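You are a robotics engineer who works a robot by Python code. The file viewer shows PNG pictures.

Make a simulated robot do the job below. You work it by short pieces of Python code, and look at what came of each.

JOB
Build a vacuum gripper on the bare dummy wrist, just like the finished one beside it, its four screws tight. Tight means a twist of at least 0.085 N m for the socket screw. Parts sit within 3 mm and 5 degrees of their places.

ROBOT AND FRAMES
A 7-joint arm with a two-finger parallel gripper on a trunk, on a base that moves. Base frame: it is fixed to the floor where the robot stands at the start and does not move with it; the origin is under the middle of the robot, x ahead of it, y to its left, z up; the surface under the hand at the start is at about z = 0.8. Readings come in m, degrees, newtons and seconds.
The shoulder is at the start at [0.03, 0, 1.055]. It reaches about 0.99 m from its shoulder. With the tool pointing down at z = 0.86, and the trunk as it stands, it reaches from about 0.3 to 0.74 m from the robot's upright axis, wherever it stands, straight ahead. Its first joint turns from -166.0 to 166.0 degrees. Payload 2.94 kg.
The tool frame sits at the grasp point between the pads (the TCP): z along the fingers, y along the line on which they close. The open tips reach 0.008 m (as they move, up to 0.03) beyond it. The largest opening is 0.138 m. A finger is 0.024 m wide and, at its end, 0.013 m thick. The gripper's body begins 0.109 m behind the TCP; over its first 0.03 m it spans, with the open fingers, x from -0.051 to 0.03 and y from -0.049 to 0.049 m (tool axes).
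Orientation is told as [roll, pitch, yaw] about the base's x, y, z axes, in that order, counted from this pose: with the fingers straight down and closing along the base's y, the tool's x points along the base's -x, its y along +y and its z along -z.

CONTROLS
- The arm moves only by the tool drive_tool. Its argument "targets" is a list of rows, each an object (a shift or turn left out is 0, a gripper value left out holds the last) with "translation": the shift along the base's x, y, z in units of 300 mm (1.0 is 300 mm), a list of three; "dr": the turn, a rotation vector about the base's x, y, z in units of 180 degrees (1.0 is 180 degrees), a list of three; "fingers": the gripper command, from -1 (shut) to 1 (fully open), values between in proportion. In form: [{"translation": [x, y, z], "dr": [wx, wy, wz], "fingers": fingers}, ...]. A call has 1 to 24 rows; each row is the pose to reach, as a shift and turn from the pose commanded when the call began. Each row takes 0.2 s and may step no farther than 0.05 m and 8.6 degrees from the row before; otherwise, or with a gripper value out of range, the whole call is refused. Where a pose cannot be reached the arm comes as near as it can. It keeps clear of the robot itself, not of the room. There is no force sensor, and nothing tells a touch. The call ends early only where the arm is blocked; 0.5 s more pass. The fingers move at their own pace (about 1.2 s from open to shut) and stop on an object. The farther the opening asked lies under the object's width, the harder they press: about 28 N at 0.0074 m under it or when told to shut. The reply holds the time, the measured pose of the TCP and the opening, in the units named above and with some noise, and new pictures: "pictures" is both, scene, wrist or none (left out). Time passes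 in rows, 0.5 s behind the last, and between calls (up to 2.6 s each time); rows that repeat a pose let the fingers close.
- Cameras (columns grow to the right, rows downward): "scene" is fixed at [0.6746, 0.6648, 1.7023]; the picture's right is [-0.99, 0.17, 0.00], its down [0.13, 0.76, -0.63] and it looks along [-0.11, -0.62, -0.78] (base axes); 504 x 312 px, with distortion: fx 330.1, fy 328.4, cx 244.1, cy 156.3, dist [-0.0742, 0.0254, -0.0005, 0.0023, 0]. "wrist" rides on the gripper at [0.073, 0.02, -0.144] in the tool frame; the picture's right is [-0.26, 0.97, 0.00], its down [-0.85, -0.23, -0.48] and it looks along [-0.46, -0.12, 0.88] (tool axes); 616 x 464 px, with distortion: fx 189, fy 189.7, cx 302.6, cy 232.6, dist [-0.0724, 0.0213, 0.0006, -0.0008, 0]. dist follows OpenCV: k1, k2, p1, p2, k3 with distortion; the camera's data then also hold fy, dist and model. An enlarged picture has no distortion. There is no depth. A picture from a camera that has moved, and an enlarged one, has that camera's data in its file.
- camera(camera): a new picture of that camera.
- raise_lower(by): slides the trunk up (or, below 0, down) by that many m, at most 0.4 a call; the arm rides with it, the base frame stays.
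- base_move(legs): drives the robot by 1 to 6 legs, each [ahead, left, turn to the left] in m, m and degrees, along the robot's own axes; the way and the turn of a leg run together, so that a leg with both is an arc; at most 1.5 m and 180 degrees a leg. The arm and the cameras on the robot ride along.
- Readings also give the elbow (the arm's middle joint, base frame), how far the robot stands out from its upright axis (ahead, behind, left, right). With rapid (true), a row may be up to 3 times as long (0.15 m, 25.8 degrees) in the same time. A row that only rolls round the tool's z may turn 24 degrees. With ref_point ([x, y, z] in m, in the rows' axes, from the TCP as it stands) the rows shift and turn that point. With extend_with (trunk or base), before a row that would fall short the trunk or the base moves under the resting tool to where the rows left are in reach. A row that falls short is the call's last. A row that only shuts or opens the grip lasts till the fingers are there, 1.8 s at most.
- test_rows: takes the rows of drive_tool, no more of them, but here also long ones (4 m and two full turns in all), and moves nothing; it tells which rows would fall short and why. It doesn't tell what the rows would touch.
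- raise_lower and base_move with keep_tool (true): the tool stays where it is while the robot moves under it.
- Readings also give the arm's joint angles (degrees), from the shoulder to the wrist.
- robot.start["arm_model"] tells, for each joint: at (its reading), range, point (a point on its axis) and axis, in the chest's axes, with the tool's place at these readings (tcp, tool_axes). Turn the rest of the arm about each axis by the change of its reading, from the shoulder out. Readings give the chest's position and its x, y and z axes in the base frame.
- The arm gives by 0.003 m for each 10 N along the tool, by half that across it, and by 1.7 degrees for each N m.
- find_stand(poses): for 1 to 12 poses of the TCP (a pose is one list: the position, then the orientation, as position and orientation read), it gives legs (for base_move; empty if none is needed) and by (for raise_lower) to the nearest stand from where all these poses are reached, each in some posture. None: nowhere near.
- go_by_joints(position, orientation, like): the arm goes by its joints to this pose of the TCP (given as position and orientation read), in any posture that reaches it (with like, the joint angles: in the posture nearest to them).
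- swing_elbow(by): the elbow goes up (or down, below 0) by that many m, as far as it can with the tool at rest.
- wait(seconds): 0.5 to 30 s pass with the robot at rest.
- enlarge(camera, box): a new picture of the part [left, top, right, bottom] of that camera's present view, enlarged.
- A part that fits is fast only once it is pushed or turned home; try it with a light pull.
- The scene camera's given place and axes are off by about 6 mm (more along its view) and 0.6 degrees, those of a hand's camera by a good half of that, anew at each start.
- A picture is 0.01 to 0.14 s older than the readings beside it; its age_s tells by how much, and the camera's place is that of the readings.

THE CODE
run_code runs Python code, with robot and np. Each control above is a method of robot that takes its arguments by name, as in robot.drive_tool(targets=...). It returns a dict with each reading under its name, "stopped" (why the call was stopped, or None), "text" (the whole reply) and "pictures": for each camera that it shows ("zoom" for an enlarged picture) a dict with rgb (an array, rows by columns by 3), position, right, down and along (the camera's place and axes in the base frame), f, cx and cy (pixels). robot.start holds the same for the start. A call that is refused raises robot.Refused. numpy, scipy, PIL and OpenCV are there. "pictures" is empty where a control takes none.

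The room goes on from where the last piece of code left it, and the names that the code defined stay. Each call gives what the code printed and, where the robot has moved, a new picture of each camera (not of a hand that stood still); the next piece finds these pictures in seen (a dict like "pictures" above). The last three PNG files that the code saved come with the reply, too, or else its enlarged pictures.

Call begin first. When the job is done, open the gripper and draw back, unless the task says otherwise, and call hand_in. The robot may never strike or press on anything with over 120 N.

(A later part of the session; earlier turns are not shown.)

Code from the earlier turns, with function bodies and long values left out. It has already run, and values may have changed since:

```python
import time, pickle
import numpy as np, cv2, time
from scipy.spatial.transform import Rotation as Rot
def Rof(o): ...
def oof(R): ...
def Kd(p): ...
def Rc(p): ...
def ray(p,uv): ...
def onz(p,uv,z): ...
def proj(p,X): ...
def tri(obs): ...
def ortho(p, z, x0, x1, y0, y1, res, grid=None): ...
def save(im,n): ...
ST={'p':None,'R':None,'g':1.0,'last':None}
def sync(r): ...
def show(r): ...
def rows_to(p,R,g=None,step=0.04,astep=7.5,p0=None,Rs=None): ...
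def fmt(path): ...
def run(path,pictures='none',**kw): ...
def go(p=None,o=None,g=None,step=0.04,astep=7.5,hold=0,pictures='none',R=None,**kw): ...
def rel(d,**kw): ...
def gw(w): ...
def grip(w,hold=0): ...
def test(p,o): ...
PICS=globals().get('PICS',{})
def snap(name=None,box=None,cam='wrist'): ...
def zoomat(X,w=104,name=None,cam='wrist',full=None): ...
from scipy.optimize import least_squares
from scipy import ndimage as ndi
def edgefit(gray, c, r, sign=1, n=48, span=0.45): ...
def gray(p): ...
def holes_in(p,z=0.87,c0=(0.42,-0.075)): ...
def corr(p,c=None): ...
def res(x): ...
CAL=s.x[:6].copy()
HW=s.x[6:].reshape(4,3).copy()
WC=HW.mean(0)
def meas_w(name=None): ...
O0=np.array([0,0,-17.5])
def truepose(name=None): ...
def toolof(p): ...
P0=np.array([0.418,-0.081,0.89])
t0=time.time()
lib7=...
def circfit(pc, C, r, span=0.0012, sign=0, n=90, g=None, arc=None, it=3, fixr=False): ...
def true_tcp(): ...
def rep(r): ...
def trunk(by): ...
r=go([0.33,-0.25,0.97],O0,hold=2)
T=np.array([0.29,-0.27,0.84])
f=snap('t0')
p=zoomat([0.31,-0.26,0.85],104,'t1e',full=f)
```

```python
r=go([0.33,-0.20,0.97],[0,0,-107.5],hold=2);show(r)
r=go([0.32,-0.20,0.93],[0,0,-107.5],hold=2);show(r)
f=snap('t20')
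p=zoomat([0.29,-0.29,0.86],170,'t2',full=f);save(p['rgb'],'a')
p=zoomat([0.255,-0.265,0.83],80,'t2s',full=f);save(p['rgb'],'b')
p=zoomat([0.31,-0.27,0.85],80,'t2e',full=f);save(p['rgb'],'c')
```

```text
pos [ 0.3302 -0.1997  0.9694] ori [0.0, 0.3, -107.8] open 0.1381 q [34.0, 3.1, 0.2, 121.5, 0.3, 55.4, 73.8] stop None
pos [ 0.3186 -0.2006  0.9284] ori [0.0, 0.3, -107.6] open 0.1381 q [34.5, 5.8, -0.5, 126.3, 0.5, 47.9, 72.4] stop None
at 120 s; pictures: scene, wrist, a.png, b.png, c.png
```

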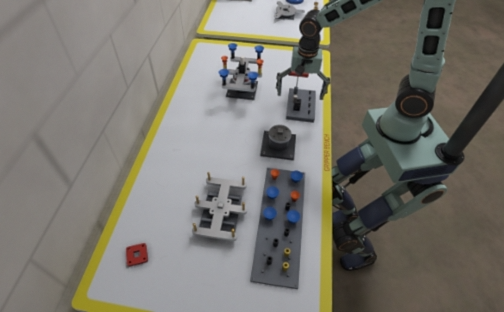

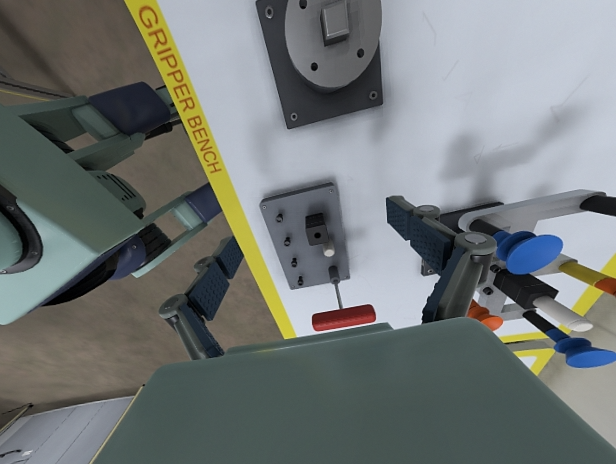

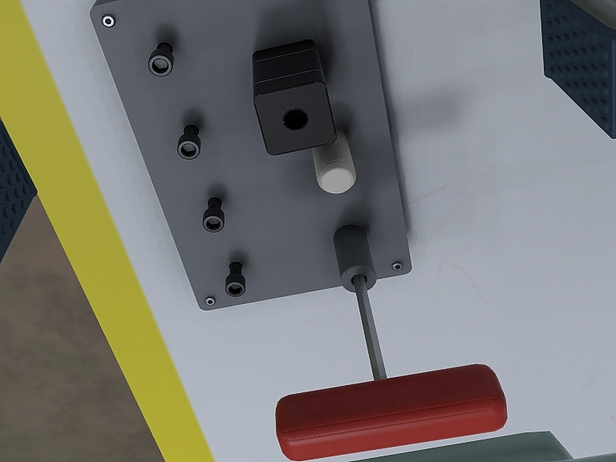

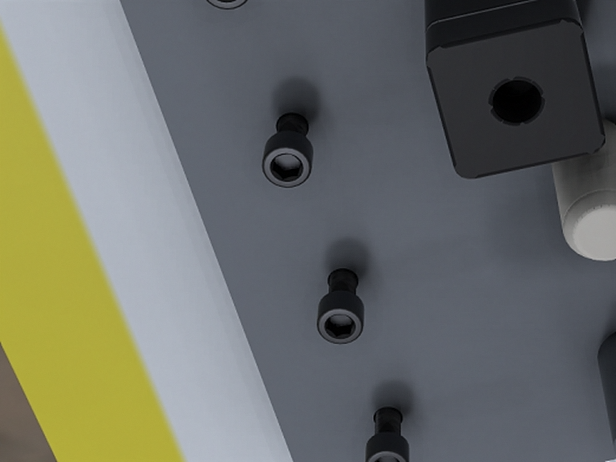

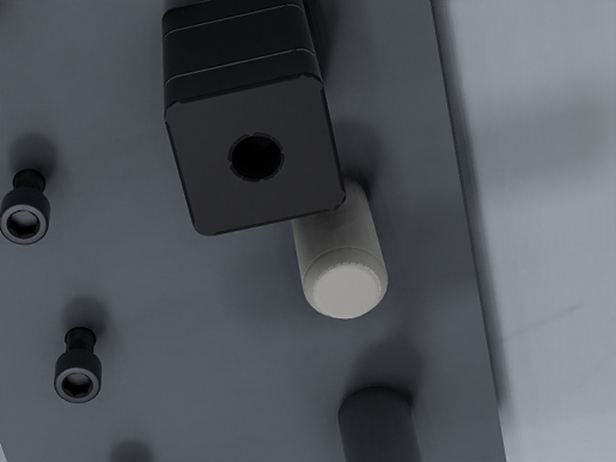

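```python
def T2(*a):
    X,e=tri([(corr(PICS[a[i]]),a[i+1]) for i in range(0,len(a),2)]);return X,np.round(np.array(e)*1000,2)
for n,a,b in [('s1',(423,128),(160.5,65.5)),('s2',(336.5,152),(188.5,149)),('s3',(254.5,174.5),(213,222)),('s4',(174,196.5),(235,287.5)),
  ('ej hole',(399,258),(295,119)),('sil top',(328,294),(336,180)),('holder top',(222,320),(359,280)),('tray sc1',(451,73),(108,20)),('tray sc2',(133,164),(210,301)),('tray sc3',(211,346),(398,266)),
  ('ej c1',(364,237),(253,95)),('ej c2',(421,221),(326,80)),('ej c3',(434,280),(337,143)),('ej c4',(376,294),(267,156))]:
    print(n,*T2('t1',a,'t2',b))
print('model')
for n,a in [('scr1',('model1',(229,185),'model2',(253,210),'model3',(229,229))),('scr2',('model1',(294,170),'model2',(320,204),'model3',(318,210))),('scr3',('model1',(310,230),'model2',(339,271),'model3',(333,277))),
   ('sil top',('model1',(265,258),'model2',(237,313),'model3',(296,357))),('orange near',('model1',(227,114),'model2',(196,160),'model3',(254,199))),('orange far',('model1',(298,354),'model2',(292,410),'model3',(325,439))),
   ('blue nl',('model1',(59,190),'model2',(58,207),'model3',(27,286))),('blue nr',('model1',(432,97),'model2',(403,171),'model3',(516,171))),('blue fr',('model1',(454,301),'model2',(455,394),'model3',(518,378))),
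   ('base1',('model1',(322,84),'model2',(405,90),'model3',(342,52))),('base2',('model1',(192,118),'model3',(155,99)))]:
    print(n,*T2(*a))
```

```text
s1 [ 0.2709 -0.202   0.8324] [0.77 0.77]
s2 [ 0.2572 -0.2403  0.8312] [0.58 0.58]
s3 [ 0.2436 -0.2782  0.8307] [0.59 0.59]
s4 [ 0.2297 -0.3169  0.8301] [0.6 0.6]
ej hole [ 0.3087 -0.2399  0.8567] [0.62 0.62]
sil top [ 0.3057 -0.2793  0.8462] [0.14 0.14]
holder top [ 0.2872 -0.3322  0.8455] [0.41 0.41]
tray sc1 [ 0.2595 -0.1787  0.8165] [0.55 0.55]
tray sc2 [ 0.2062 -0.3283  0.816 ] [0.59 0.59]
tray sc3 [ 0.2985 -0.3612  0.8157] [0.43 0.43]
ej c1 [ 0.2933 -0.248   0.8129] [6.75 6.75]
ej c2 [ 0.3138 -0.2311  0.8414] [13.7 13.7]
ej c3 [ 0.3205 -0.2322  0.8935] [5.47 5.47]
ej c4 [ 0.3044 -0.2443  0.8821] [10.38 10.38]
model
scr1 [ 0.4667 -0.4244  0.8973] [0.73 0.46 0.82]
scr2 [ 0.4803 -0.3867  0.8976] [0.28 1.02 1.07]
scr3 [ 0.5172 -0.3995  0.899 ] [0.85 0.77 1.08]
sil top [ 0.4918 -0.4123  0.9637] [0.87 0.26 1.08]
orange near [ 0.4263 -0.3885  0.9524] [0.54 0.93 1.18]
orange far [ 0.5577 -0.4353  0.9529] [0.65 0.42 0.84]
blue nl [ 0.4104 -0.4788  0.9512] [1.   0.69 1.05]
blue nr [ 0.4699 -0.3087  0.9522] [0.81 0.92 1.06]
blue fr [ 0.5733 -0.3454  0.9526] [0.75 0.83 1.02]
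base1 [ 0.4626 -0.3509  0.8147] [0.31 0.56 0.77]
base2 [ 0.4314 -0.4418  0.8123] [0.55 0.55]
at 120 s; pictures: none, as the robot has not moved
```

```python
r=go([0.36,-0.17,1.02],[0,0,-107.5])
r=go([0.64,0.15,1.02],[0,0,-19])
r=go([0.65,0.155,0.93],[0,0,-19],hold=2);show(r)
F=np.array([0.655,0.155,0.85])
f=snap('f10')
p=zoomat(F,250,'f1',full=f);save(p['rgb'],'a')
p=zoomat(F,90,'f1c',full=f);save(p['rgb'],'b')
r=go([0.62,0.165,0.92],[0,-25,-19],hold=2);show(r)
f=snap('f20')
p=zoomat(F,230,'f2',full=f);save(p['rgb'],'c')
p=zoomat(F,90,'f2c',full=f)
```

```text
pos [0.6483 0.1581 0.9277] ori [0.0, 0.1, -19.3] open 0.1381 q [-1.4, 51.2, 26.9, 57.8, -21.4, 75.5, 44.0] stop None
pos [0.6199 0.1647 0.9196] ori [0.3, -24.9, -19.4] open 0.1381 q [-11.2, 32.5, 15.8, 94.4, -39.4, 41.5, 69.8] stop None
at 127 s; pictures: scene, wrist, a.png, b.png, c.png
```

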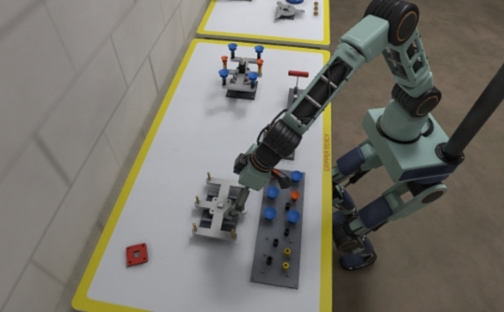

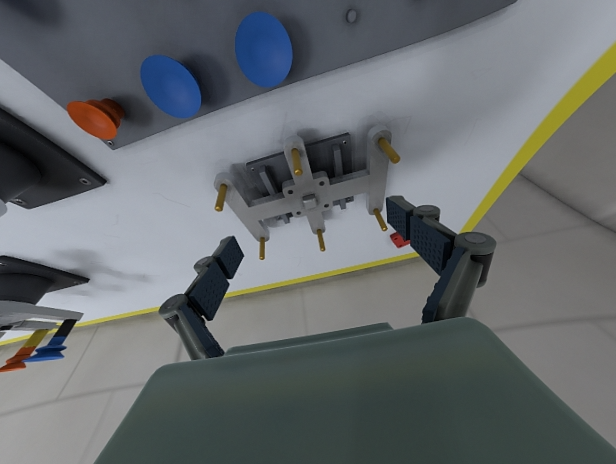

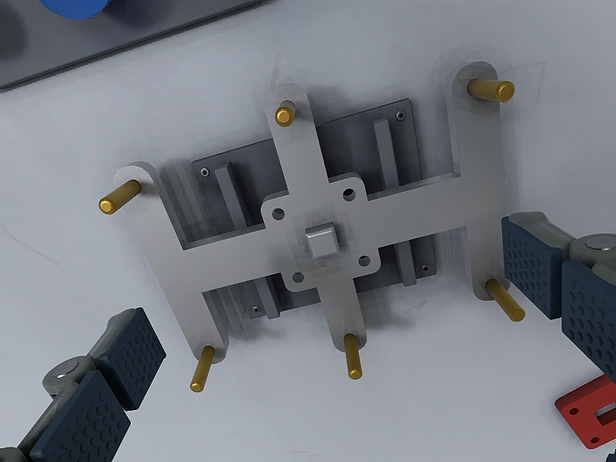

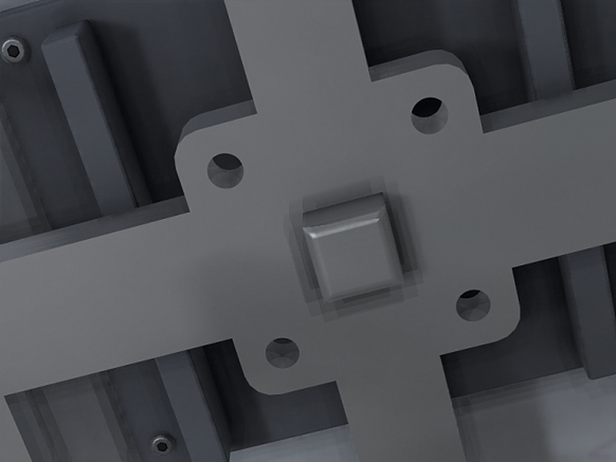

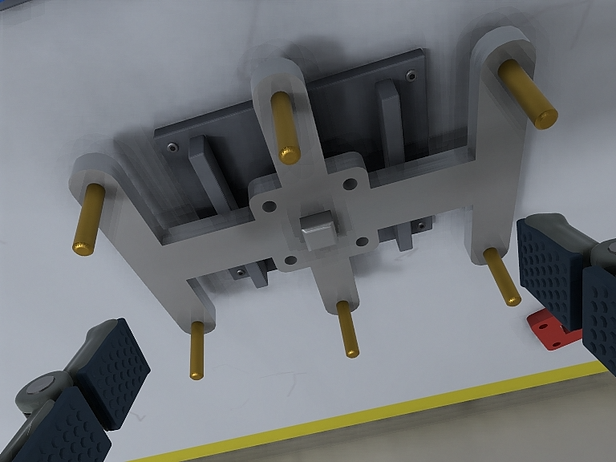

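```python
r=go([0.64,0.155,0.94],[0,0,-19])
r=go([0.65,0.155,0.94],[0,0,71],hold=2);show(r)
f=snap('f30')
p=zoomat(F,250,'f3',full=f);save(p['rgb'],'a')
p=zoomat(F,90,'f3c',full=f)
r=go([0.47,0.14,0.94],[0,0,71],hold=2);show(r)
f=snap('c10')
p=zoomat([0.46,0.14,0.83],200,'c1',full=f);save(p['rgb'],'b')
r=go([0.52,0.29,0.93],[0,0,71],hold=2);show(r)
f=snap('c20')
p=zoomat([0.51,0.28,0.82],200,'c2',full=f);save(p['rgb'],'c')
```

```text
pos [0.6505 0.156  0.9394] ori [0.0, 0.0, 71.1] open 0.1381 q [4.8, 54.3, 42.5, 56.1, -33.8, 80.1, -41.1] stop None
pos [0.4709 0.1429 0.9388] ori [-0.1, 0.0, 71.0] open 0.1381 q [22.5, 28.3, 51.6, 104.7, -25.6, 59.3, -31.8] stop None
pos [0.5191 0.289  0.9301] ori [0.2, 0.1, 71.0] open 0.1381 q [-3.0, 43.6, 44.9, 79.9, -31.3, 69.4, -19.9] stop None
at 134 s; pictures: scene, wrist, a.png, b.png, c.png
```

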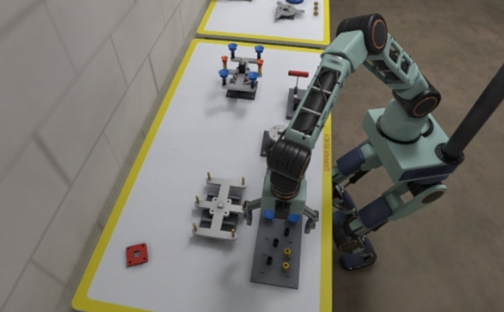

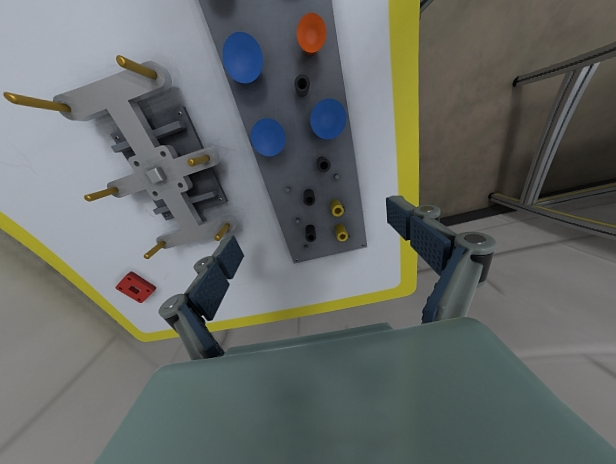

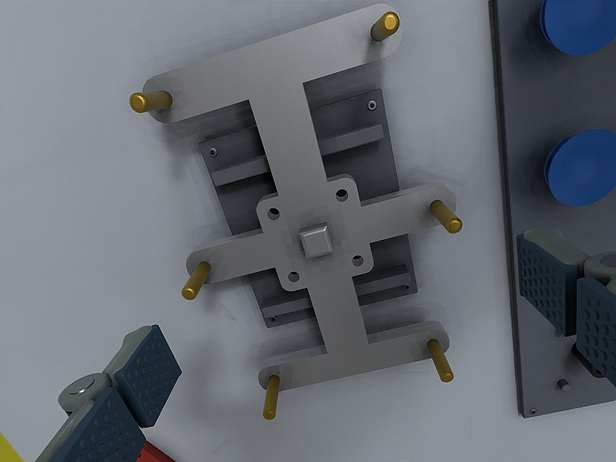

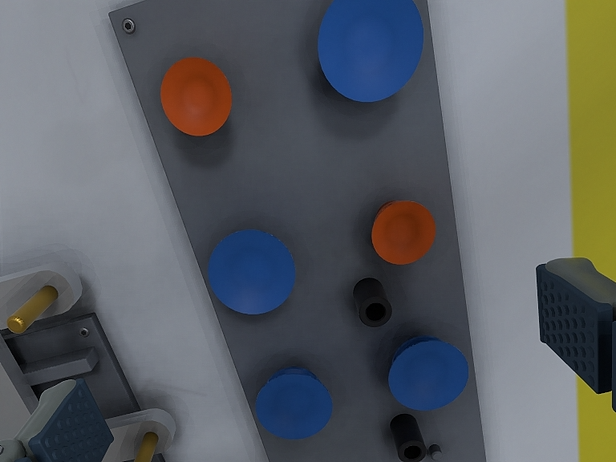

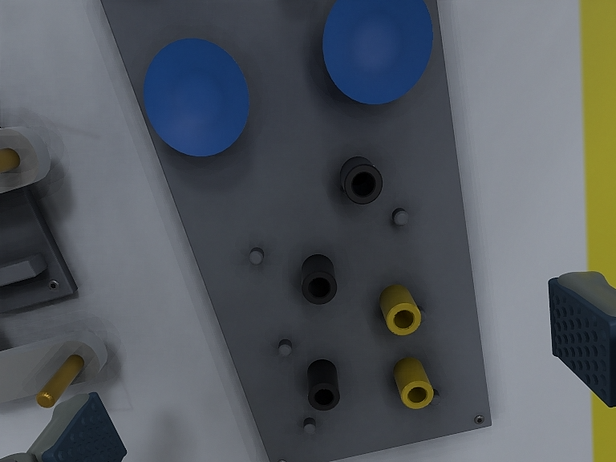

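```python
for n,a in [('h1',('f1',(279,214),'f2',(269,206),'f3',(342,194))),('h2',('f1',(349,195),'f2',(350,184),'f3',(358,260))),('h3',('f1',(364,261),'f2',(361,241),'f3',(293,276))),('h4',('f1',(298,277),'f2',(291,260),'f3',(273,213))),
 ('boss',('f1',(323,242),'f2',(320,238),'f3',(316,241))),
 ('st nl',('f1',(106,207),'f2',(82,249),'f3',(391,20))),('st nm',('f1',(284,117),'f2',(290,157),'f3',(454,226))),('st nr',('f1',(507,91),'f2',(546,120),'f3',(448,377))),
 ('st fl',('f1',(197,387),'f2',(196,376),'f3',(137,102))),('st fm',('f1',(355,374),'f2',(353,355),'f3',(189,293))),('st fr',('f1',(518,316),'f2',(514,302),'f3',(269,415))),
 ('rest sc1',('f1',(205,172),'f2',(173,147),'f3',(372,105))),('rest sc2',('f1',(401,115),'f2',(412,75),'f3',(406,286)))]:
    print(n,*T2(*a))
save(ortho(corr(PICS['f1']),0.838,0.55,0.76,0.03,0.28,0.0003,0.01),'a')
```

```text
h1 [0.632  0.1427 0.8301] [1.13 0.76 1.6 ]
h2 [0.6456 0.1814 0.831 ] [0.78 0.74 1.37]
h3 [0.6846 0.1674 0.8301] [0.82 0.48 0.99]
h4 [0.6708 0.1289 0.8302] [0.74 0.91 1.33]
boss [0.6579 0.155  0.8398] [1.53 1.24 1.66]
st nl [0.5737 0.0867 0.8687] [0.71 0.85 1.52]
st nm [0.5907 0.1792 0.8694] [0.83 0.74 1.21]
st nr [0.6354 0.2609 0.8701] [1.41 0.57 1.48]
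st fl [0.681  0.0486 0.8676] [0.77 0.47 0.91]
st fm [0.7252 0.1313 0.8695] [0.77 0.74 1.16]
st fr [0.7417 0.2232 0.8696] [0.82 0.43 0.99]
rest sc1 [0.5919 0.1157 0.8024] [0.55 0.81 1.11]
rest sc2 [0.6321 0.228  0.802 ] [0.84 1.03 1.46]
at 134 s; pictures: a.png
```

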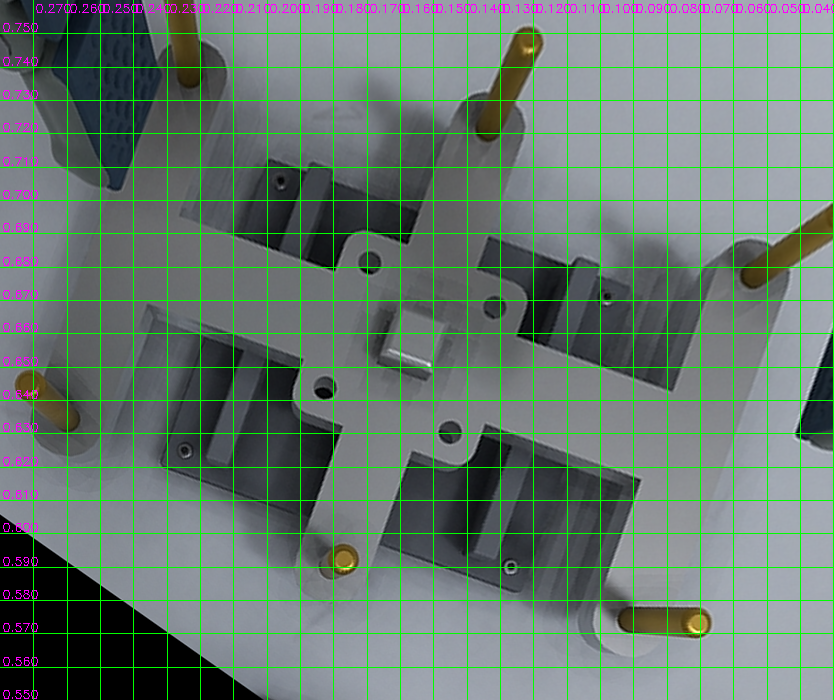

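```python
TILES=[[l,t,l+236,t+177] for t in (0,150) for l in (0,190,380)]
VIEWS=globals().get('VIEWS',[])
def tiles():
    v=[snap(None,b) for b in TILES];VIEWS.append(v);return v
t0=time.time()
poses=[([0.52,0.29,0.93],[0,0,71]),([0.50,0.22,1.0],[0,0,20]),([0.55,0.22,0.93],[0,0,-19]),([0.50,0.15,0.95],[0,0,-70]),([0.48,0.05,0.94],[0,0,-109]),([0.48,-0.02,0.95],[0,0,-19]),([0.50,0.0,1.05],[0,10,-19]),([0.45,0.03,0.95],[0,0,71]),([0.45,0.0,0.96],[0,0,125]),([0.45,-0.12,1.0],[0,0,71]),([0.47,-0.22,1.03],[0,0,20]),([0.50,-0.33,1.03],[0,0,-19]),([0.47,-0.36,1.03],[0,0,-109]),([0.40,-0.20,1.02],[0,0,-109]),([0.40,-0.15,0.96],[0,0,-19])]
for p_,o_ in poses:
    r=go(p_,o_,hold=2)
    if r['stopped']: break
    tiles()
print(len(VIEWS),time.time()-t0)
pickle.dump(VIEWS,open('views.pkl','wb'))
v=VIEWS[5];save(np.vstack([np.hstack([q['rgb'] for q in v[:3]]),np.hstack([q['rgb'] for q in v[3:]])]),'a')
```

```text
15 134.82101774215698
at 164 s; pictures: scene, wrist, a.png
```

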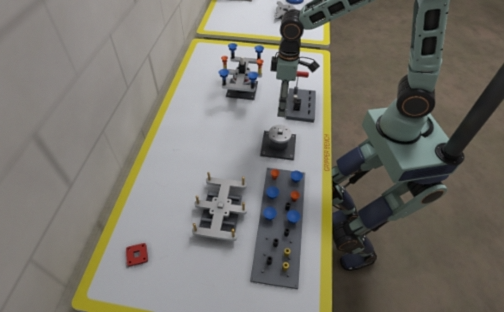

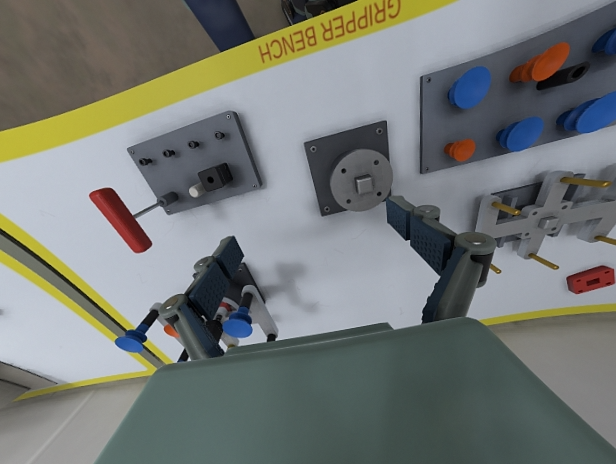

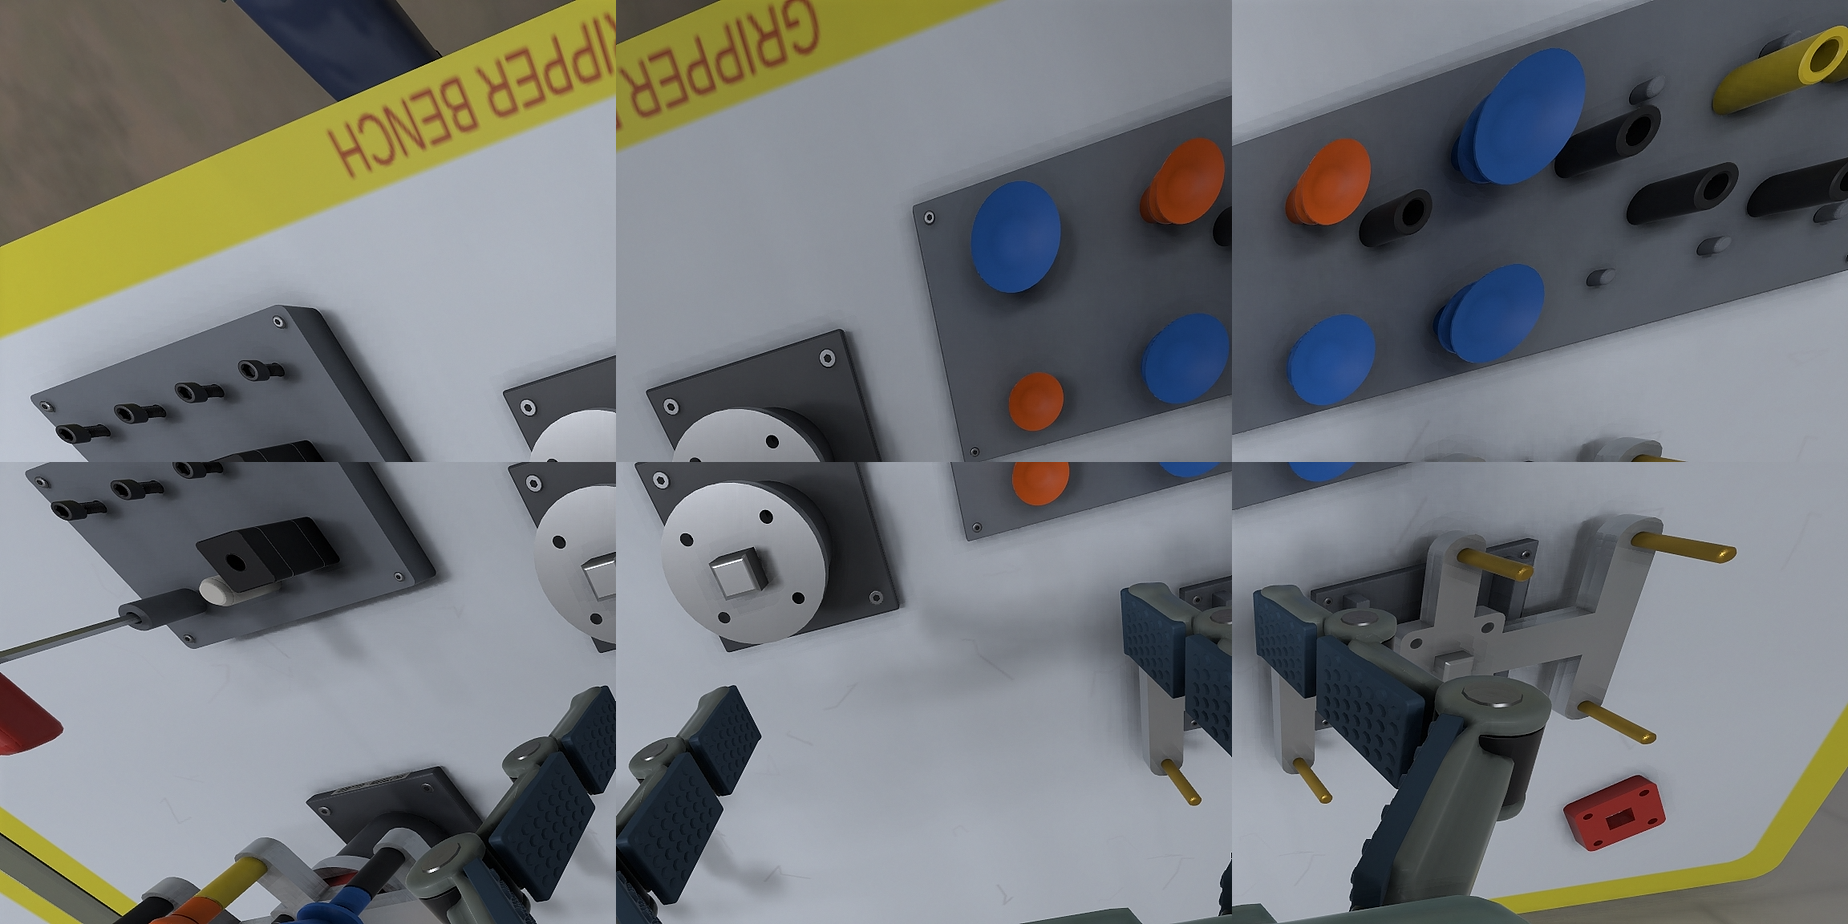

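```python
for i,v in enumerate(VIEWS):
    for j,q in enumerate(v): PICS['V%d_%d'%(i,j)]=q
LM={}
for n,a,r in [('B1',('c1',(370,43),'V5_1',(1016-616,237)),0.02),('O1',('c1',(196,96),'V5_1',(1036-616,402)),0.014),('O2',('c1',(403,232),'V5_1',(1190-616,181)),0.014),
  ('B2',('c1',(252,271),'V5_2',(1336-1232,360)),0.02),('B3',('c1',(428,374),'V5_2',(1531-1232,116)),0.02),('B4',('c1',(294,406),'V5_2',(1498-1232,313)),0.02),
  ('K1',('c1',(375,312),'V5_2',(1413-1232,212)),0.0075),('K2',('c2',(363,184),'V5_2',(1638-1232,130)),0.0075),('K3',('c2',(319,288),'V5_2',(1716-1232,186)),0.0075),('Y1',('c2',(403,319),'V5_2',(1824-1232,57)),0.0075)]:
    X,e=T2(*a);print(n,X,e);LM[n]=np.r_[X,r]
zt=LM['K3'][2]
LM['K4']=np.r_[onz(corr(PICS['c2']),(324,396),zt),0.0075];LM['Y2']=np.r_[onz(corr(PICS['c2']),(416,394),zt),0.0075]
LM['FL']=np.r_[WC,0.04]
for k in range(4): LM['WH%d'%k]=np.r_[HW[k],0.0031]
for n,a in [('MO1',[0.4263,-0.3885,0.9524,0.014]),('MO2',[0.5577,-0.4353,0.9529,0.014]),('MB1',[0.4104,-0.4788,0.9512,0.02]),('MB2',[0.4699,-0.3087,0.9522,0.02]),('MB3',[0.5733,-0.3454,0.9526,0.02]),('MB4',[0.5138,-0.5155,0.952,0.02])]: LM[n]=np.array(a)
for n,a in [('FH0',[0.632,0.1427]),('FH1',[0.6456,0.1814]),('FH2',[0.6846,0.1674]),('FH3',[0.6708,0.1289])]: LM[n]=np.array([*a,0.831,0.0035])
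print(onz(corr(PICS['w1']),(151,108),0.808),onz(corr(PICS['w1']),(398,42),0.808),onz(corr(PICS['w1']),(438,276),0.808))
def draw(pc,items,col=(0,255,0)):
    im=pc['rgb'].copy()
    for C in items:
        an=np.linspace(0,2*np.pi,60);P=np.stack([C[0]+C[3]*np.cos(an),C[1]+C[3]*np.sin(an),0*an+C[2]],1)
        if ((P-pc['position'])@np.array(pc['along'])).min()<0.02: continue
        cv2.polylines(im,[np.round(proj(pc,P)*16).clip(-1e6,1e6).astype(np.int32)],True,col,1,cv2.LINE_AA,4)
    return im
def mont(ims,nc=3):
    ims=[cv2.resize(i,(616,462)) if i.shape[:2]!=(462,616) else i for i in ims]
    while len(ims)%nc: ims.append(np.zeros_like(ims[0]))
    return np.vstack([np.hstack(ims[i:i+nc]) for i in range(0,len(ims),nc)])
save(mont([draw(corr(q),LM.values()) for q in VIEWS[3]]),'a')
save(mont([draw(corr(q),LM.values()) for q in VIEWS[10]]),'b')
```

```text
B1 [0.4017 0.0806 0.859 ] [0.52 0.52]
O1 [0.4625 0.0587 0.8586] [0.09 0.09]
O2 [0.4247 0.1439 0.8618] [0.3 0.3]
B2 [0.4824 0.1206 0.8697] [0.28 0.28]
B3 [0.4462 0.2021 0.8699] [0.45 0.45]
B4 [0.5055 0.1847 0.8653] [0.08 0.08]
K1 [0.4521 0.1699 0.8555] [0.12 0.12]
K2 [0.4788 0.2628 0.8386] [1.19 1.19]
K3 [0.5182 0.2894 0.8378] [1.24 1.24]
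Y1 [0.4951 0.3231 0.8388] [1.56 1.56]
[ 0.3563 -0.1095  0.808 ] [ 0.3888 -0.0176  0.808 ] [ 0.4807 -0.0505  0.808 ]
at 164 s; pictures: a.png, b.png
```

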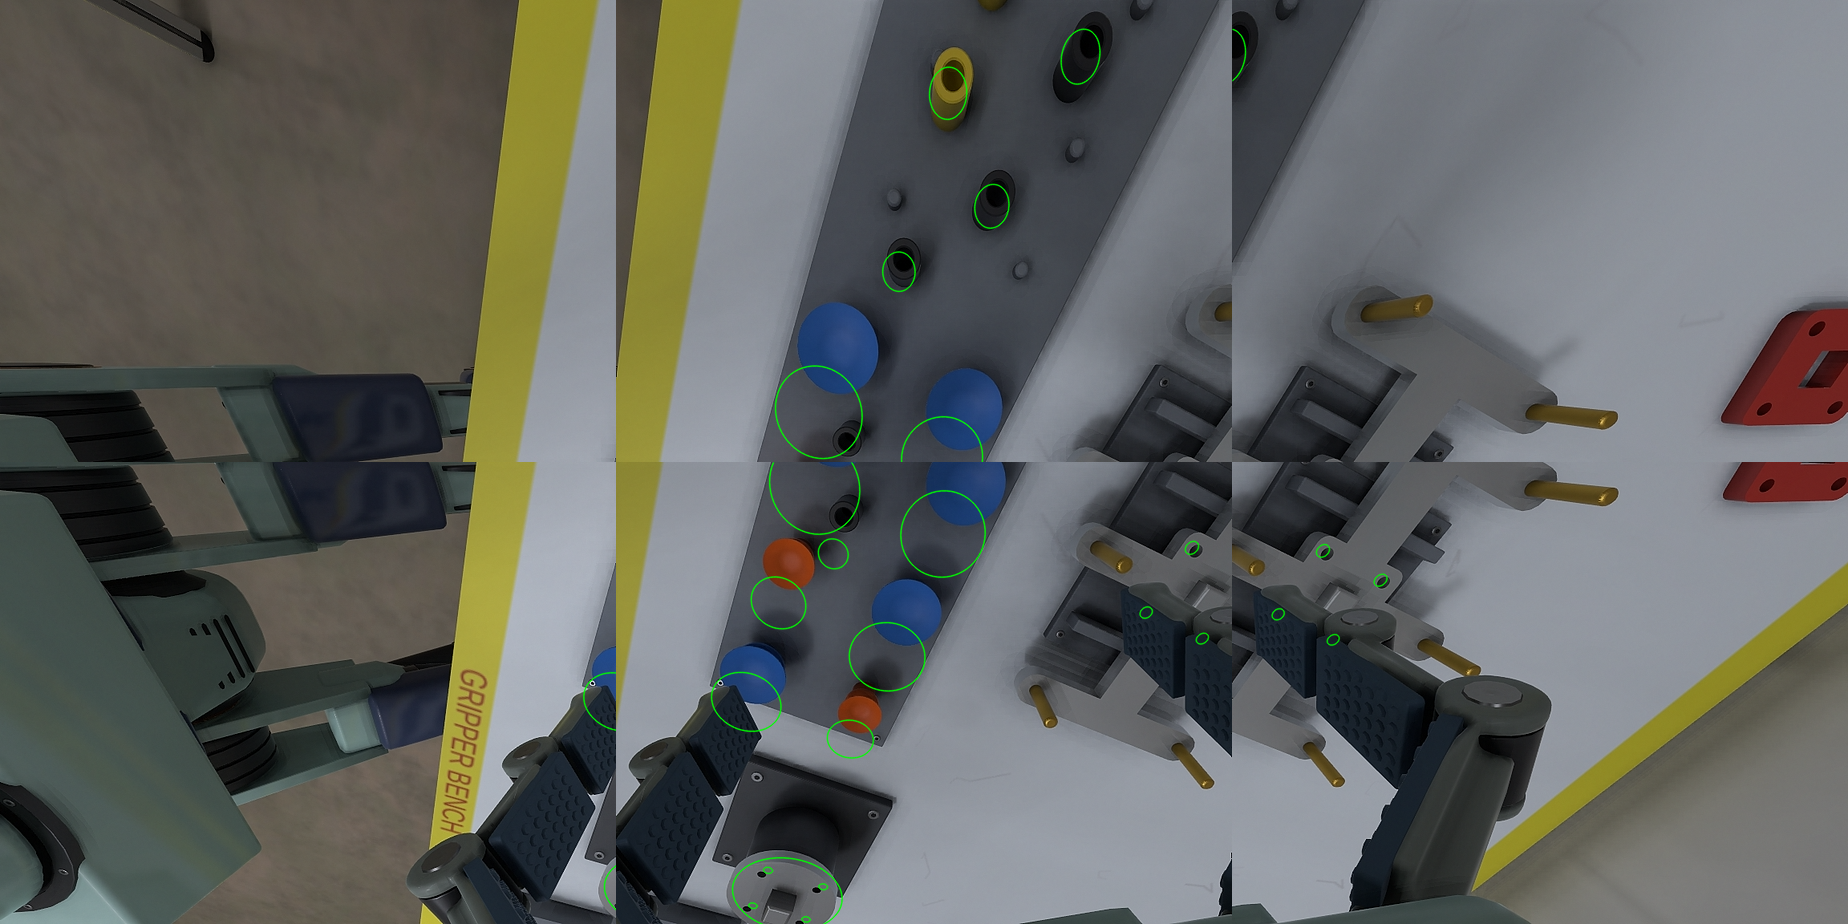

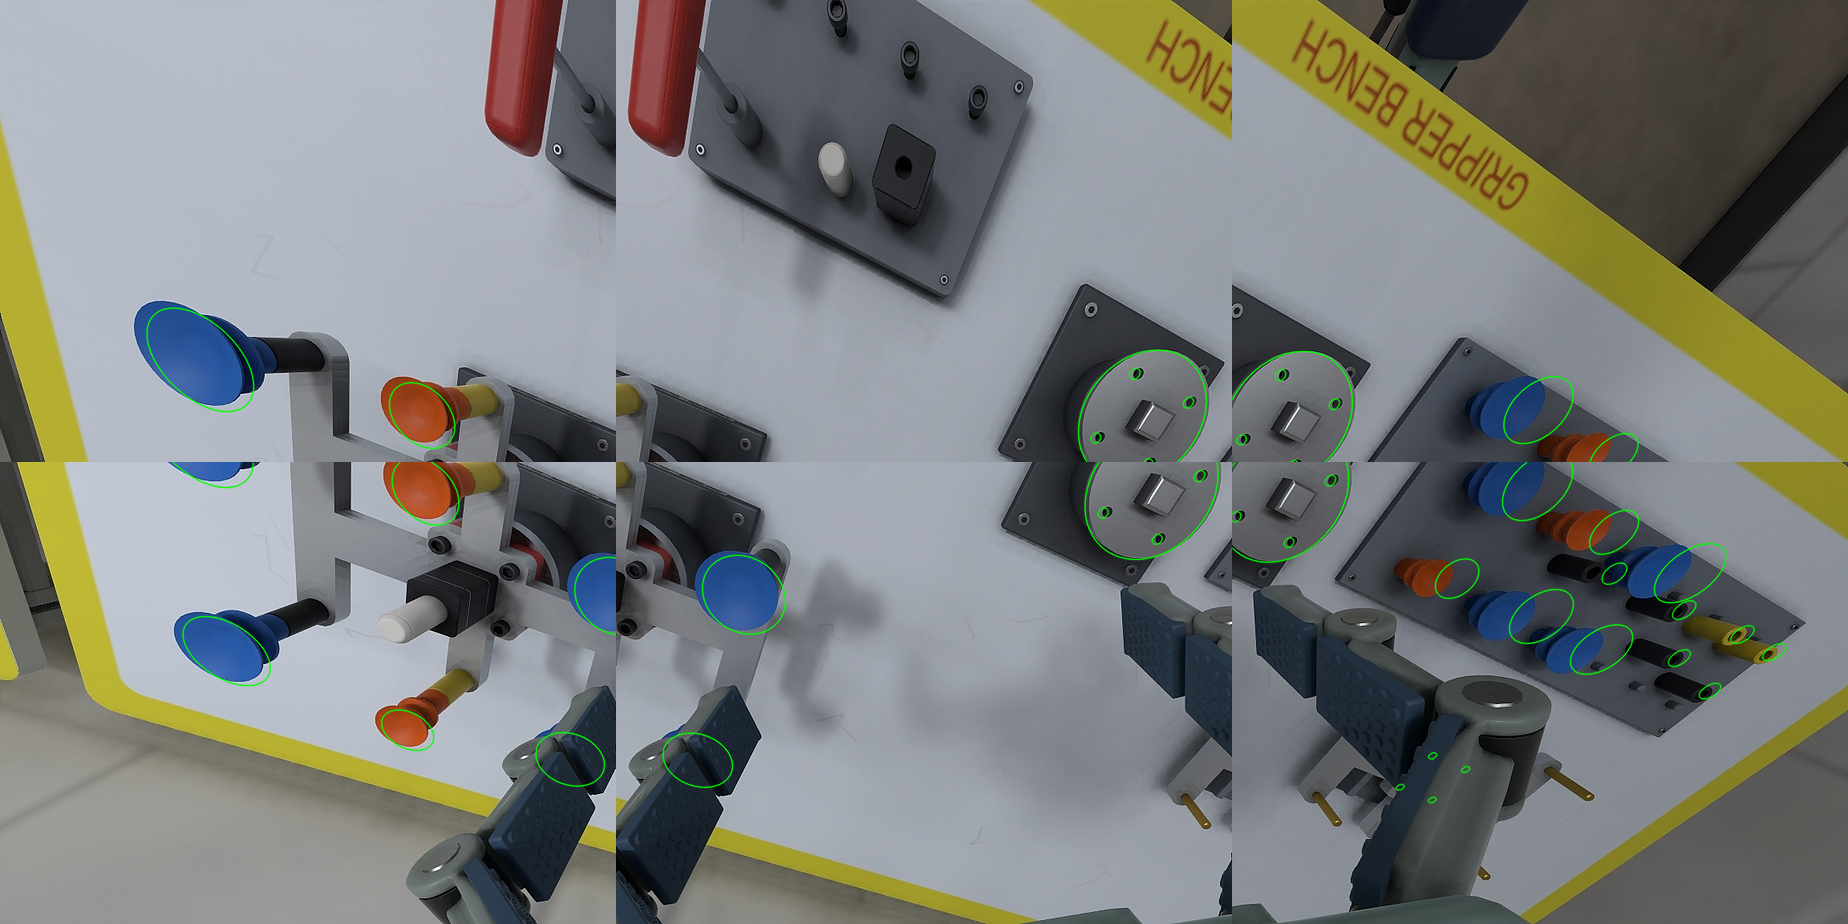

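```python
for n,a,r in [('B1',('c1',(370,43),'V3_4',(752-616,675-462)),0.02),('O1',('c1',(196,96),'V3_4',(860-616,714-462)),0.014),('O2',('c1',(403,232),'V3_4',(788-616,563-462)),0.014),
  ('B2',('c1',(252,271),'V3_4',(906-616,612-462)),0.02),('B3',('c1',(428,374),'V3_1',(838-616,348)),0.02),('B4',('c1',(294,406),'V3_1',(964-616,409)),0.02),
  ('K1',('c1',(375,312),'V3_1',(846-616,440)),0.0075),('K2',('c2',(363,184),'V3_1',(903-616,263)),0.0075),('K3',('c2',(319,288),'V3_1',(996-616,195)),0.0075),('Y1',('c2',(403,319),'V3_1',(953-616,74)),0.0075),('K4',('c2',(324,396),'V3_1',(1091-616,43)),0.0075)]:
    X,e=T2(*a);print(n,X,e);LM[n]=np.r_[X,r]
LM['Y2']=np.r_[onz(corr(PICS['c2']),(416,394),LM['Y1'][2]),0.0075]
# colour blobs of cups as coarse point observations
def blobs(q,kind):
    hsv=cv2.cvtColor(np.ascontiguousarray(q['rgb']),cv2.COLOR_RGB2HSV).astype(int);h,s_,v=hsv[...,0],hsv[...,1],hsv[...,2]
    if kind=='B': m=(h>100)&(h<118)&(s_>150)&(v>60)
    if kind=='O': m=(h>4)&(h<16)&(s_>170)&(v>70)
    return m
q=VIEWS[3][4];print(q['rgb'][150,290],q['rgb'][101,172],q['rgb'][260,120])
save(mont([draw(corr(q),LM.values()) for q in VIEWS[6]]),'a')
save(mont([draw(corr(q),LM.values()) for q in VIEWS[12]]),'b')
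```

```text
B1 [0.3975 0.0821 0.8288] [1.07 1.07]
O1 [0.4663 0.0574 0.8282] [0.59 0.59]
O2 [0.4234 0.1554 0.8275] [0.92 0.92]
B2 [0.492  0.1308 0.827 ] [0.58 0.58]
B3 [0.4495 0.2294 0.8256] [0.62 0.62]
B4 [0.5185 0.2049 0.827 ] [0.51 0.51]
K1 [0.4543 0.1834 0.8251] [1.03 1.03]
K2 [0.478  0.2783 0.7561] [0.66 0.66]
K3 [0.5286 0.311  0.7664] [0.01 0.01]
Y1 [0.4998 0.3652 0.7443] [0.2 0.2]
K4 [0.5653 0.3707 0.7699] [0.27 0.27]
[ 40  70 125] [134  65  44] [23 31 41]
at 164 s; pictures: a.png, b.png
```

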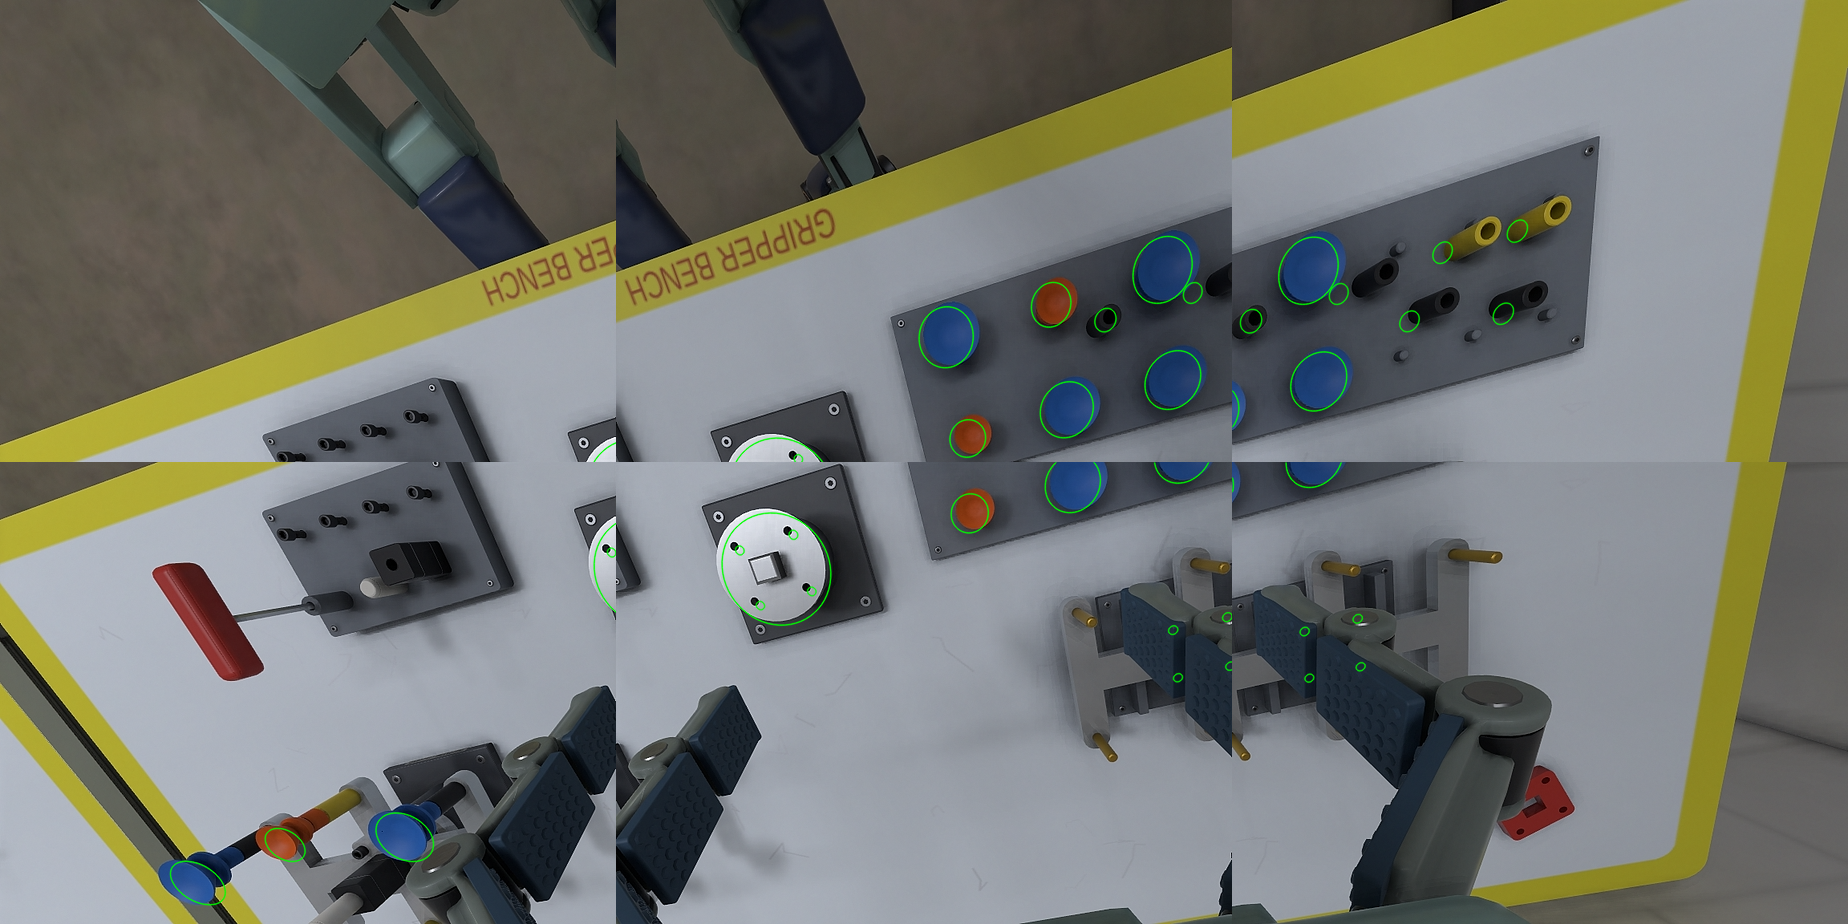

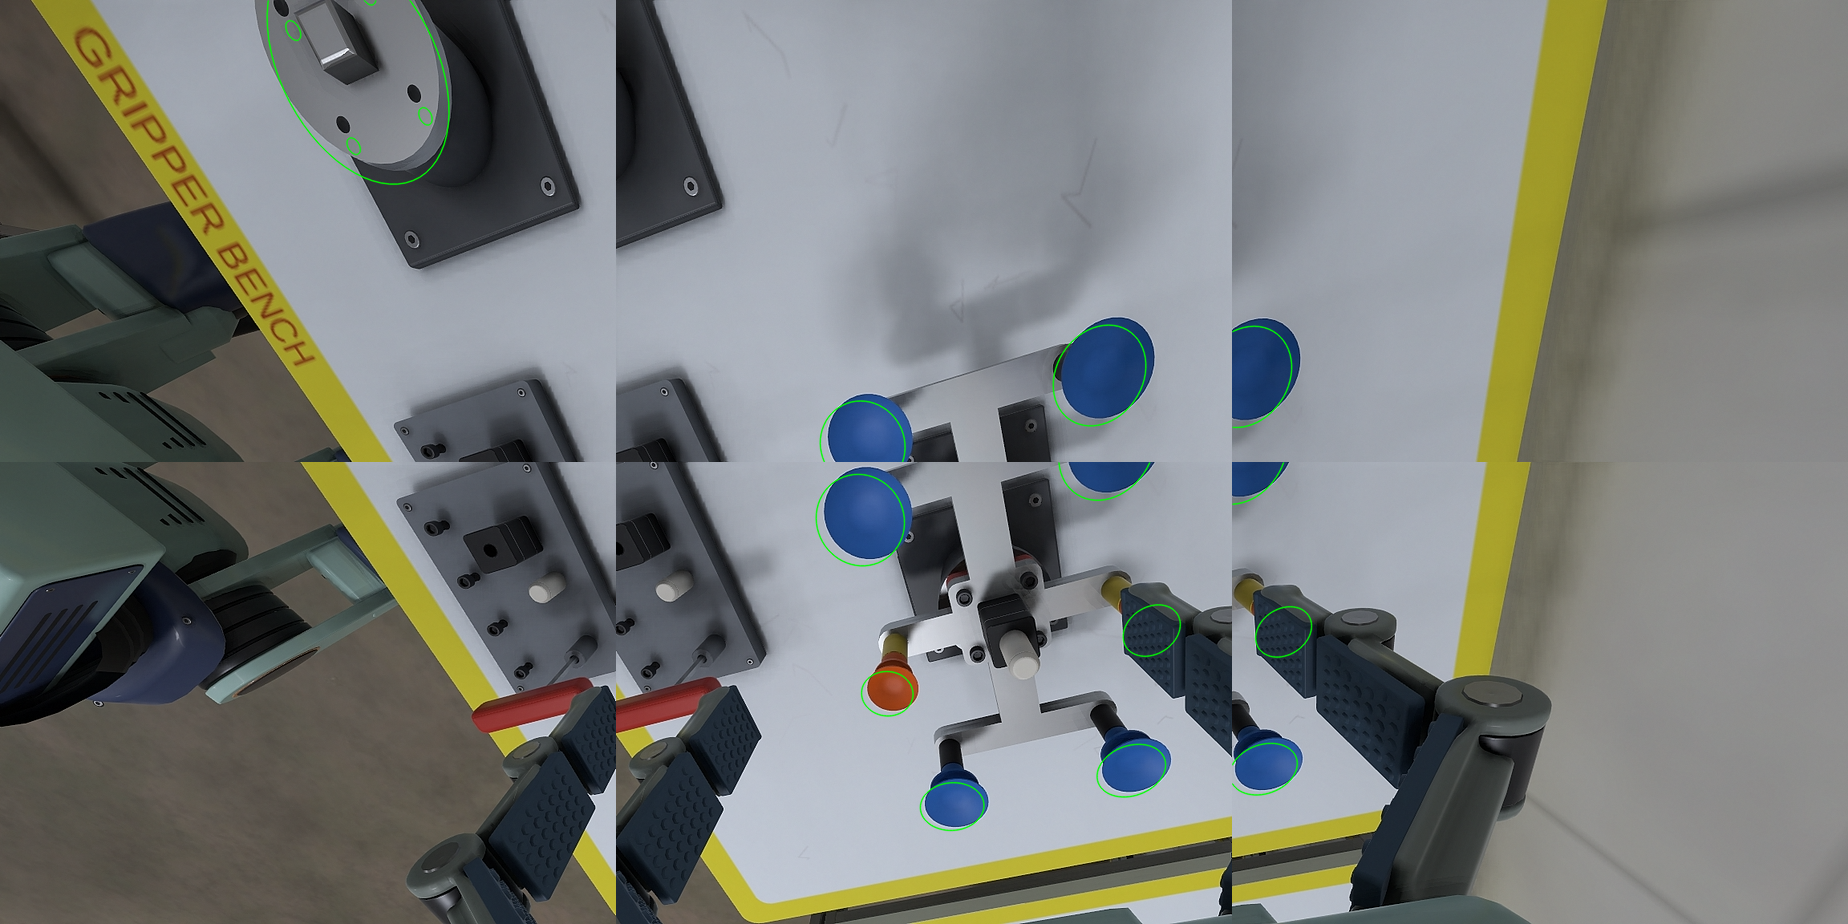

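```python
lib8=r'''
def chan(p,kind):
    a=p['rgb'].astype(np.float32)
    if kind=='B': g=a[...,2]-0.5*(a[...,0]+a[...,1])
    elif kind=='O': g=a[...,0]-a[...,2]
    elif kind=='R': g=a[...,0]-0.5*(a[...,1]+a[...,2])
    elif kind=='Y': g=0.5*(a[...,0]+a[...,1])-a[...,2]
    else: g=60*np.log(a.mean(2)+15)
    return cv2.GaussianBlur(g,(0,0),0.8)
def pinproj(pc,X):
    Y=(X-pc['position'])@Rc(pc).T
    z=np.maximum(Y[...,2],1e-3)
    return np.stack([pc['f']*Y[...,0]/z+pc['cx'],pc['f']*Y[...,1]/z+pc['cy']],-1)
def samp(g,uv):
    return ndi.map_coordinates(g,[uv[...,1],uv[...,0]],order=1,mode='nearest')
def inside(g,uv,m=2): return (uv[...,0]>m)&(uv[...,0]<g.shape[1]-1-m)&(uv[...,1]>m)&(uv[...,1]<g.shape[0]-1-m)
def hough(pc,g,C,r,sign,win=0.008,st=0.0005,d=0.0006,n=40,cap=25):
    # sign=+1: brighter outside
    an=np.linspace(0,2*np.pi,n,endpoint=False);U=np.stack([np.cos(an),np.sin(an),0*an],1)
    a=np.arange(-win,win+1e-9,st);G=np.stack(np.meshgrid(a,a,[0],indexing='ij'),-1).reshape(-1,1,3)+np.array(C[:3])
    o=pinproj(pc,G+U*(r+d));i=pinproj(pc,G+U*(r-d));dv=samp(g,o)-samp(g,i)
    dv=np.abs(dv) if sign==0 else dv*sign
    sc=(np.clip(dv,-cap,cap)*inside(g,o)).mean(1);k=sc.argmax()
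    return G[k,0],float(sc[k])
def edgepts(pc,g,C,r,sign,span,n=60):
    an=np.linspace(0,2*np.pi,n,endpoint=False);U=np.stack([np.cos(an),np.sin(an),0*an],1)
    rs=r+np.linspace(-span,span,41);P=np.array(C[:3])+U[:,None,:]*rs[None,:,None]
    uv=pinproj(pc,P);v=ndi.map_coordinates(g,[uv[...,1],uv[...,0]],order=3,mode='nearest')
    dv=np.gradient(v,axis=1)/np.maximum(np.linalg.norm(np.gradient(uv,axis=1),axis=2),1e-6);dv=np.abs(dv) if sign==0 else dv*sign
    k=dv.argmax(1);ar=np.arange(n);ok=inside(g,uv).all(1)&(k>0)&(k<40)
    return uv[ar,k][ok],dv[ar,k][ok]
def backz(pc,uv,z):
    D=np.stack([(uv[...,0]-pc['cx'])/pc['f'],(uv[...,1]-pc['cy'])/pc['f'],np.ones(uv.shape[:-1])],-1)@Rc(pc)
    return pc['position']+D*((z-pc['position'][2])/D[...,2])[...,None]
'''
open('lib.py','a').write(lib8); exec(lib8)
for n,uv in [('K2',(363,184)),('K3',(319,288)),('Y1',(403,319)),('K4',(324,396)),('Y2',(416,394))]: LM[n]=np.r_[onz(corr(PICS['c2']),uv,0.827),0.0075]
for n in LM:
    if n[0]=='B' or n[:2]=='MB': LM[n][3]=0.021
    if n[0]=='O' or n[:2]=='MO': LM[n][3]=0.0145
def kind(n):
    if n[0]=='B' or n[:2]=='MB': return 'B',-1
    if n[0]=='O' or n[:2]=='MO': return 'O',-1
    if n=='FL': return 'G',0
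    if n[:2] in('WH','FH'): return 'G',1
    if n[:2] in ('WS','MS'): return 'G',-1
    return None,0
ALLV=[list(v) for v in VIEWS]+[[PICS['w%d'%i],PICS['w%dc'%i]] for i in range(1,9)]+[[PICS['model1'],PICS['model1c']],[PICS['model2']],[PICS['model3']],[PICS['f1'],PICS['f1c']],[PICS['f2'],PICS['f2c']],[PICS['f3'],PICS['f3c']],[PICS['c1']]]
DP=np.zeros((len(ALLV),6))
def vcam(i,q,cal=None,dp=None):
    pc=corr(q,CAL if cal is None else cal);dp=DP[i] if dp is None else dp
    Rm=Rot.from_rotvec(dp[3:]).as_matrix();pc=dict(pc)
    pc['position']=q['tcp']+Rm@(pc['position']-q['tcp'])+dp[:3]
    pc['right'],pc['down'],pc['along']=Rc(pc)@Rm.T
    return pc
def detect(names,win,span):
    E=[]
    for i,v in enumerate(ALLV):
        for n in names:
            kd,sg=kind(n);C=LM[n];best=None
            for q in v:
                pc=vcam(i,q);an=np.linspace(0,6.28,16);P=C[:3]+C[3]*np.stack([np.cos(an),np.sin(an),0*an],1)
                if ((P-pc['position'])@pc['along']).min()<0.05: continue
                dvec=C[:3]-pc['position']
                if np.linalg.norm(dvec)>0.48 or -dvec[2]/np.linalg.norm(dvec)<0.55: continue
                fr=inside(q['rgb'],pinproj(pc,P),4).mean()
                if fr>0.75 and (best is None or fr*q['f']>best[0]): best=(fr*q['f'],q,pc)
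            if best is None: continue
            _,q,pc=best
            if 'ch'+kd not in q: q['ch'+kd]=chan(q,kd)
            g=q['ch'+kd];C2,sc=hough(pc,g,C,C[3],sg,win,max(win/12,0.0002),d=span*0.7)
            if sc<11: continue
            uv,stg=edgepts(pc,g,C2,C[3],sg,span)
            uv=uv[stg>max(2,0.4*np.median(stg))] if len(uv) else uv
            if len(uv)<25: continue
            P=backz(pc,uv,C[2])[:,:2];s=least_squares(lambda x:np.linalg.norm(P-x[:2],axis=1)-x[2],[C2[0],C2[1],C[3]],loss='cauchy',f_scale=1e-4,x_scale=1e-3)
            ok=np.abs(s.fun)<0.00025
            if ok.sum()<28: continue
            E.append((i,q,n,uv[ok][::2],s.x))
    return E
names=[n for n in LM if kind(n)[0] and n[:2] not in('WH','FH')]
t0=time.time();E=detect(names,0.01,0.0018);print(len(E),time.time()-t0)
from collections import Counter
print(Counter(e[2] for e in E));print(Counter(e[0] for e in E))
```

```text
122 5.664200782775879
Counter({'FL': 17, 'O1': 13, 'O2': 12, 'B4': 12, 'B2': 11, 'B1': 11, 'B3': 10, 'MB2': 9, 'MB3': 7, 'MO1': 7, 'MO2': 5, 'MB1': 5, 'MB4': 3})
Counter({6: 8, 1: 7, 4: 7, 5: 7, 7: 7, 8: 7, 9: 7, 10: 7, 2: 6, 3: 6, 23: 6, 11: 5, 12: 5, 14: 5, 24: 5, 29: 5, 0: 4, 13: 4, 25: 4, 18: 2, 15: 1, 16: 1, 17: 1, 19: 1, 20: 1, 21: 1, 22: 1, 28: 1})
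at 164 s; pictures: none, as the robot has not moved
```

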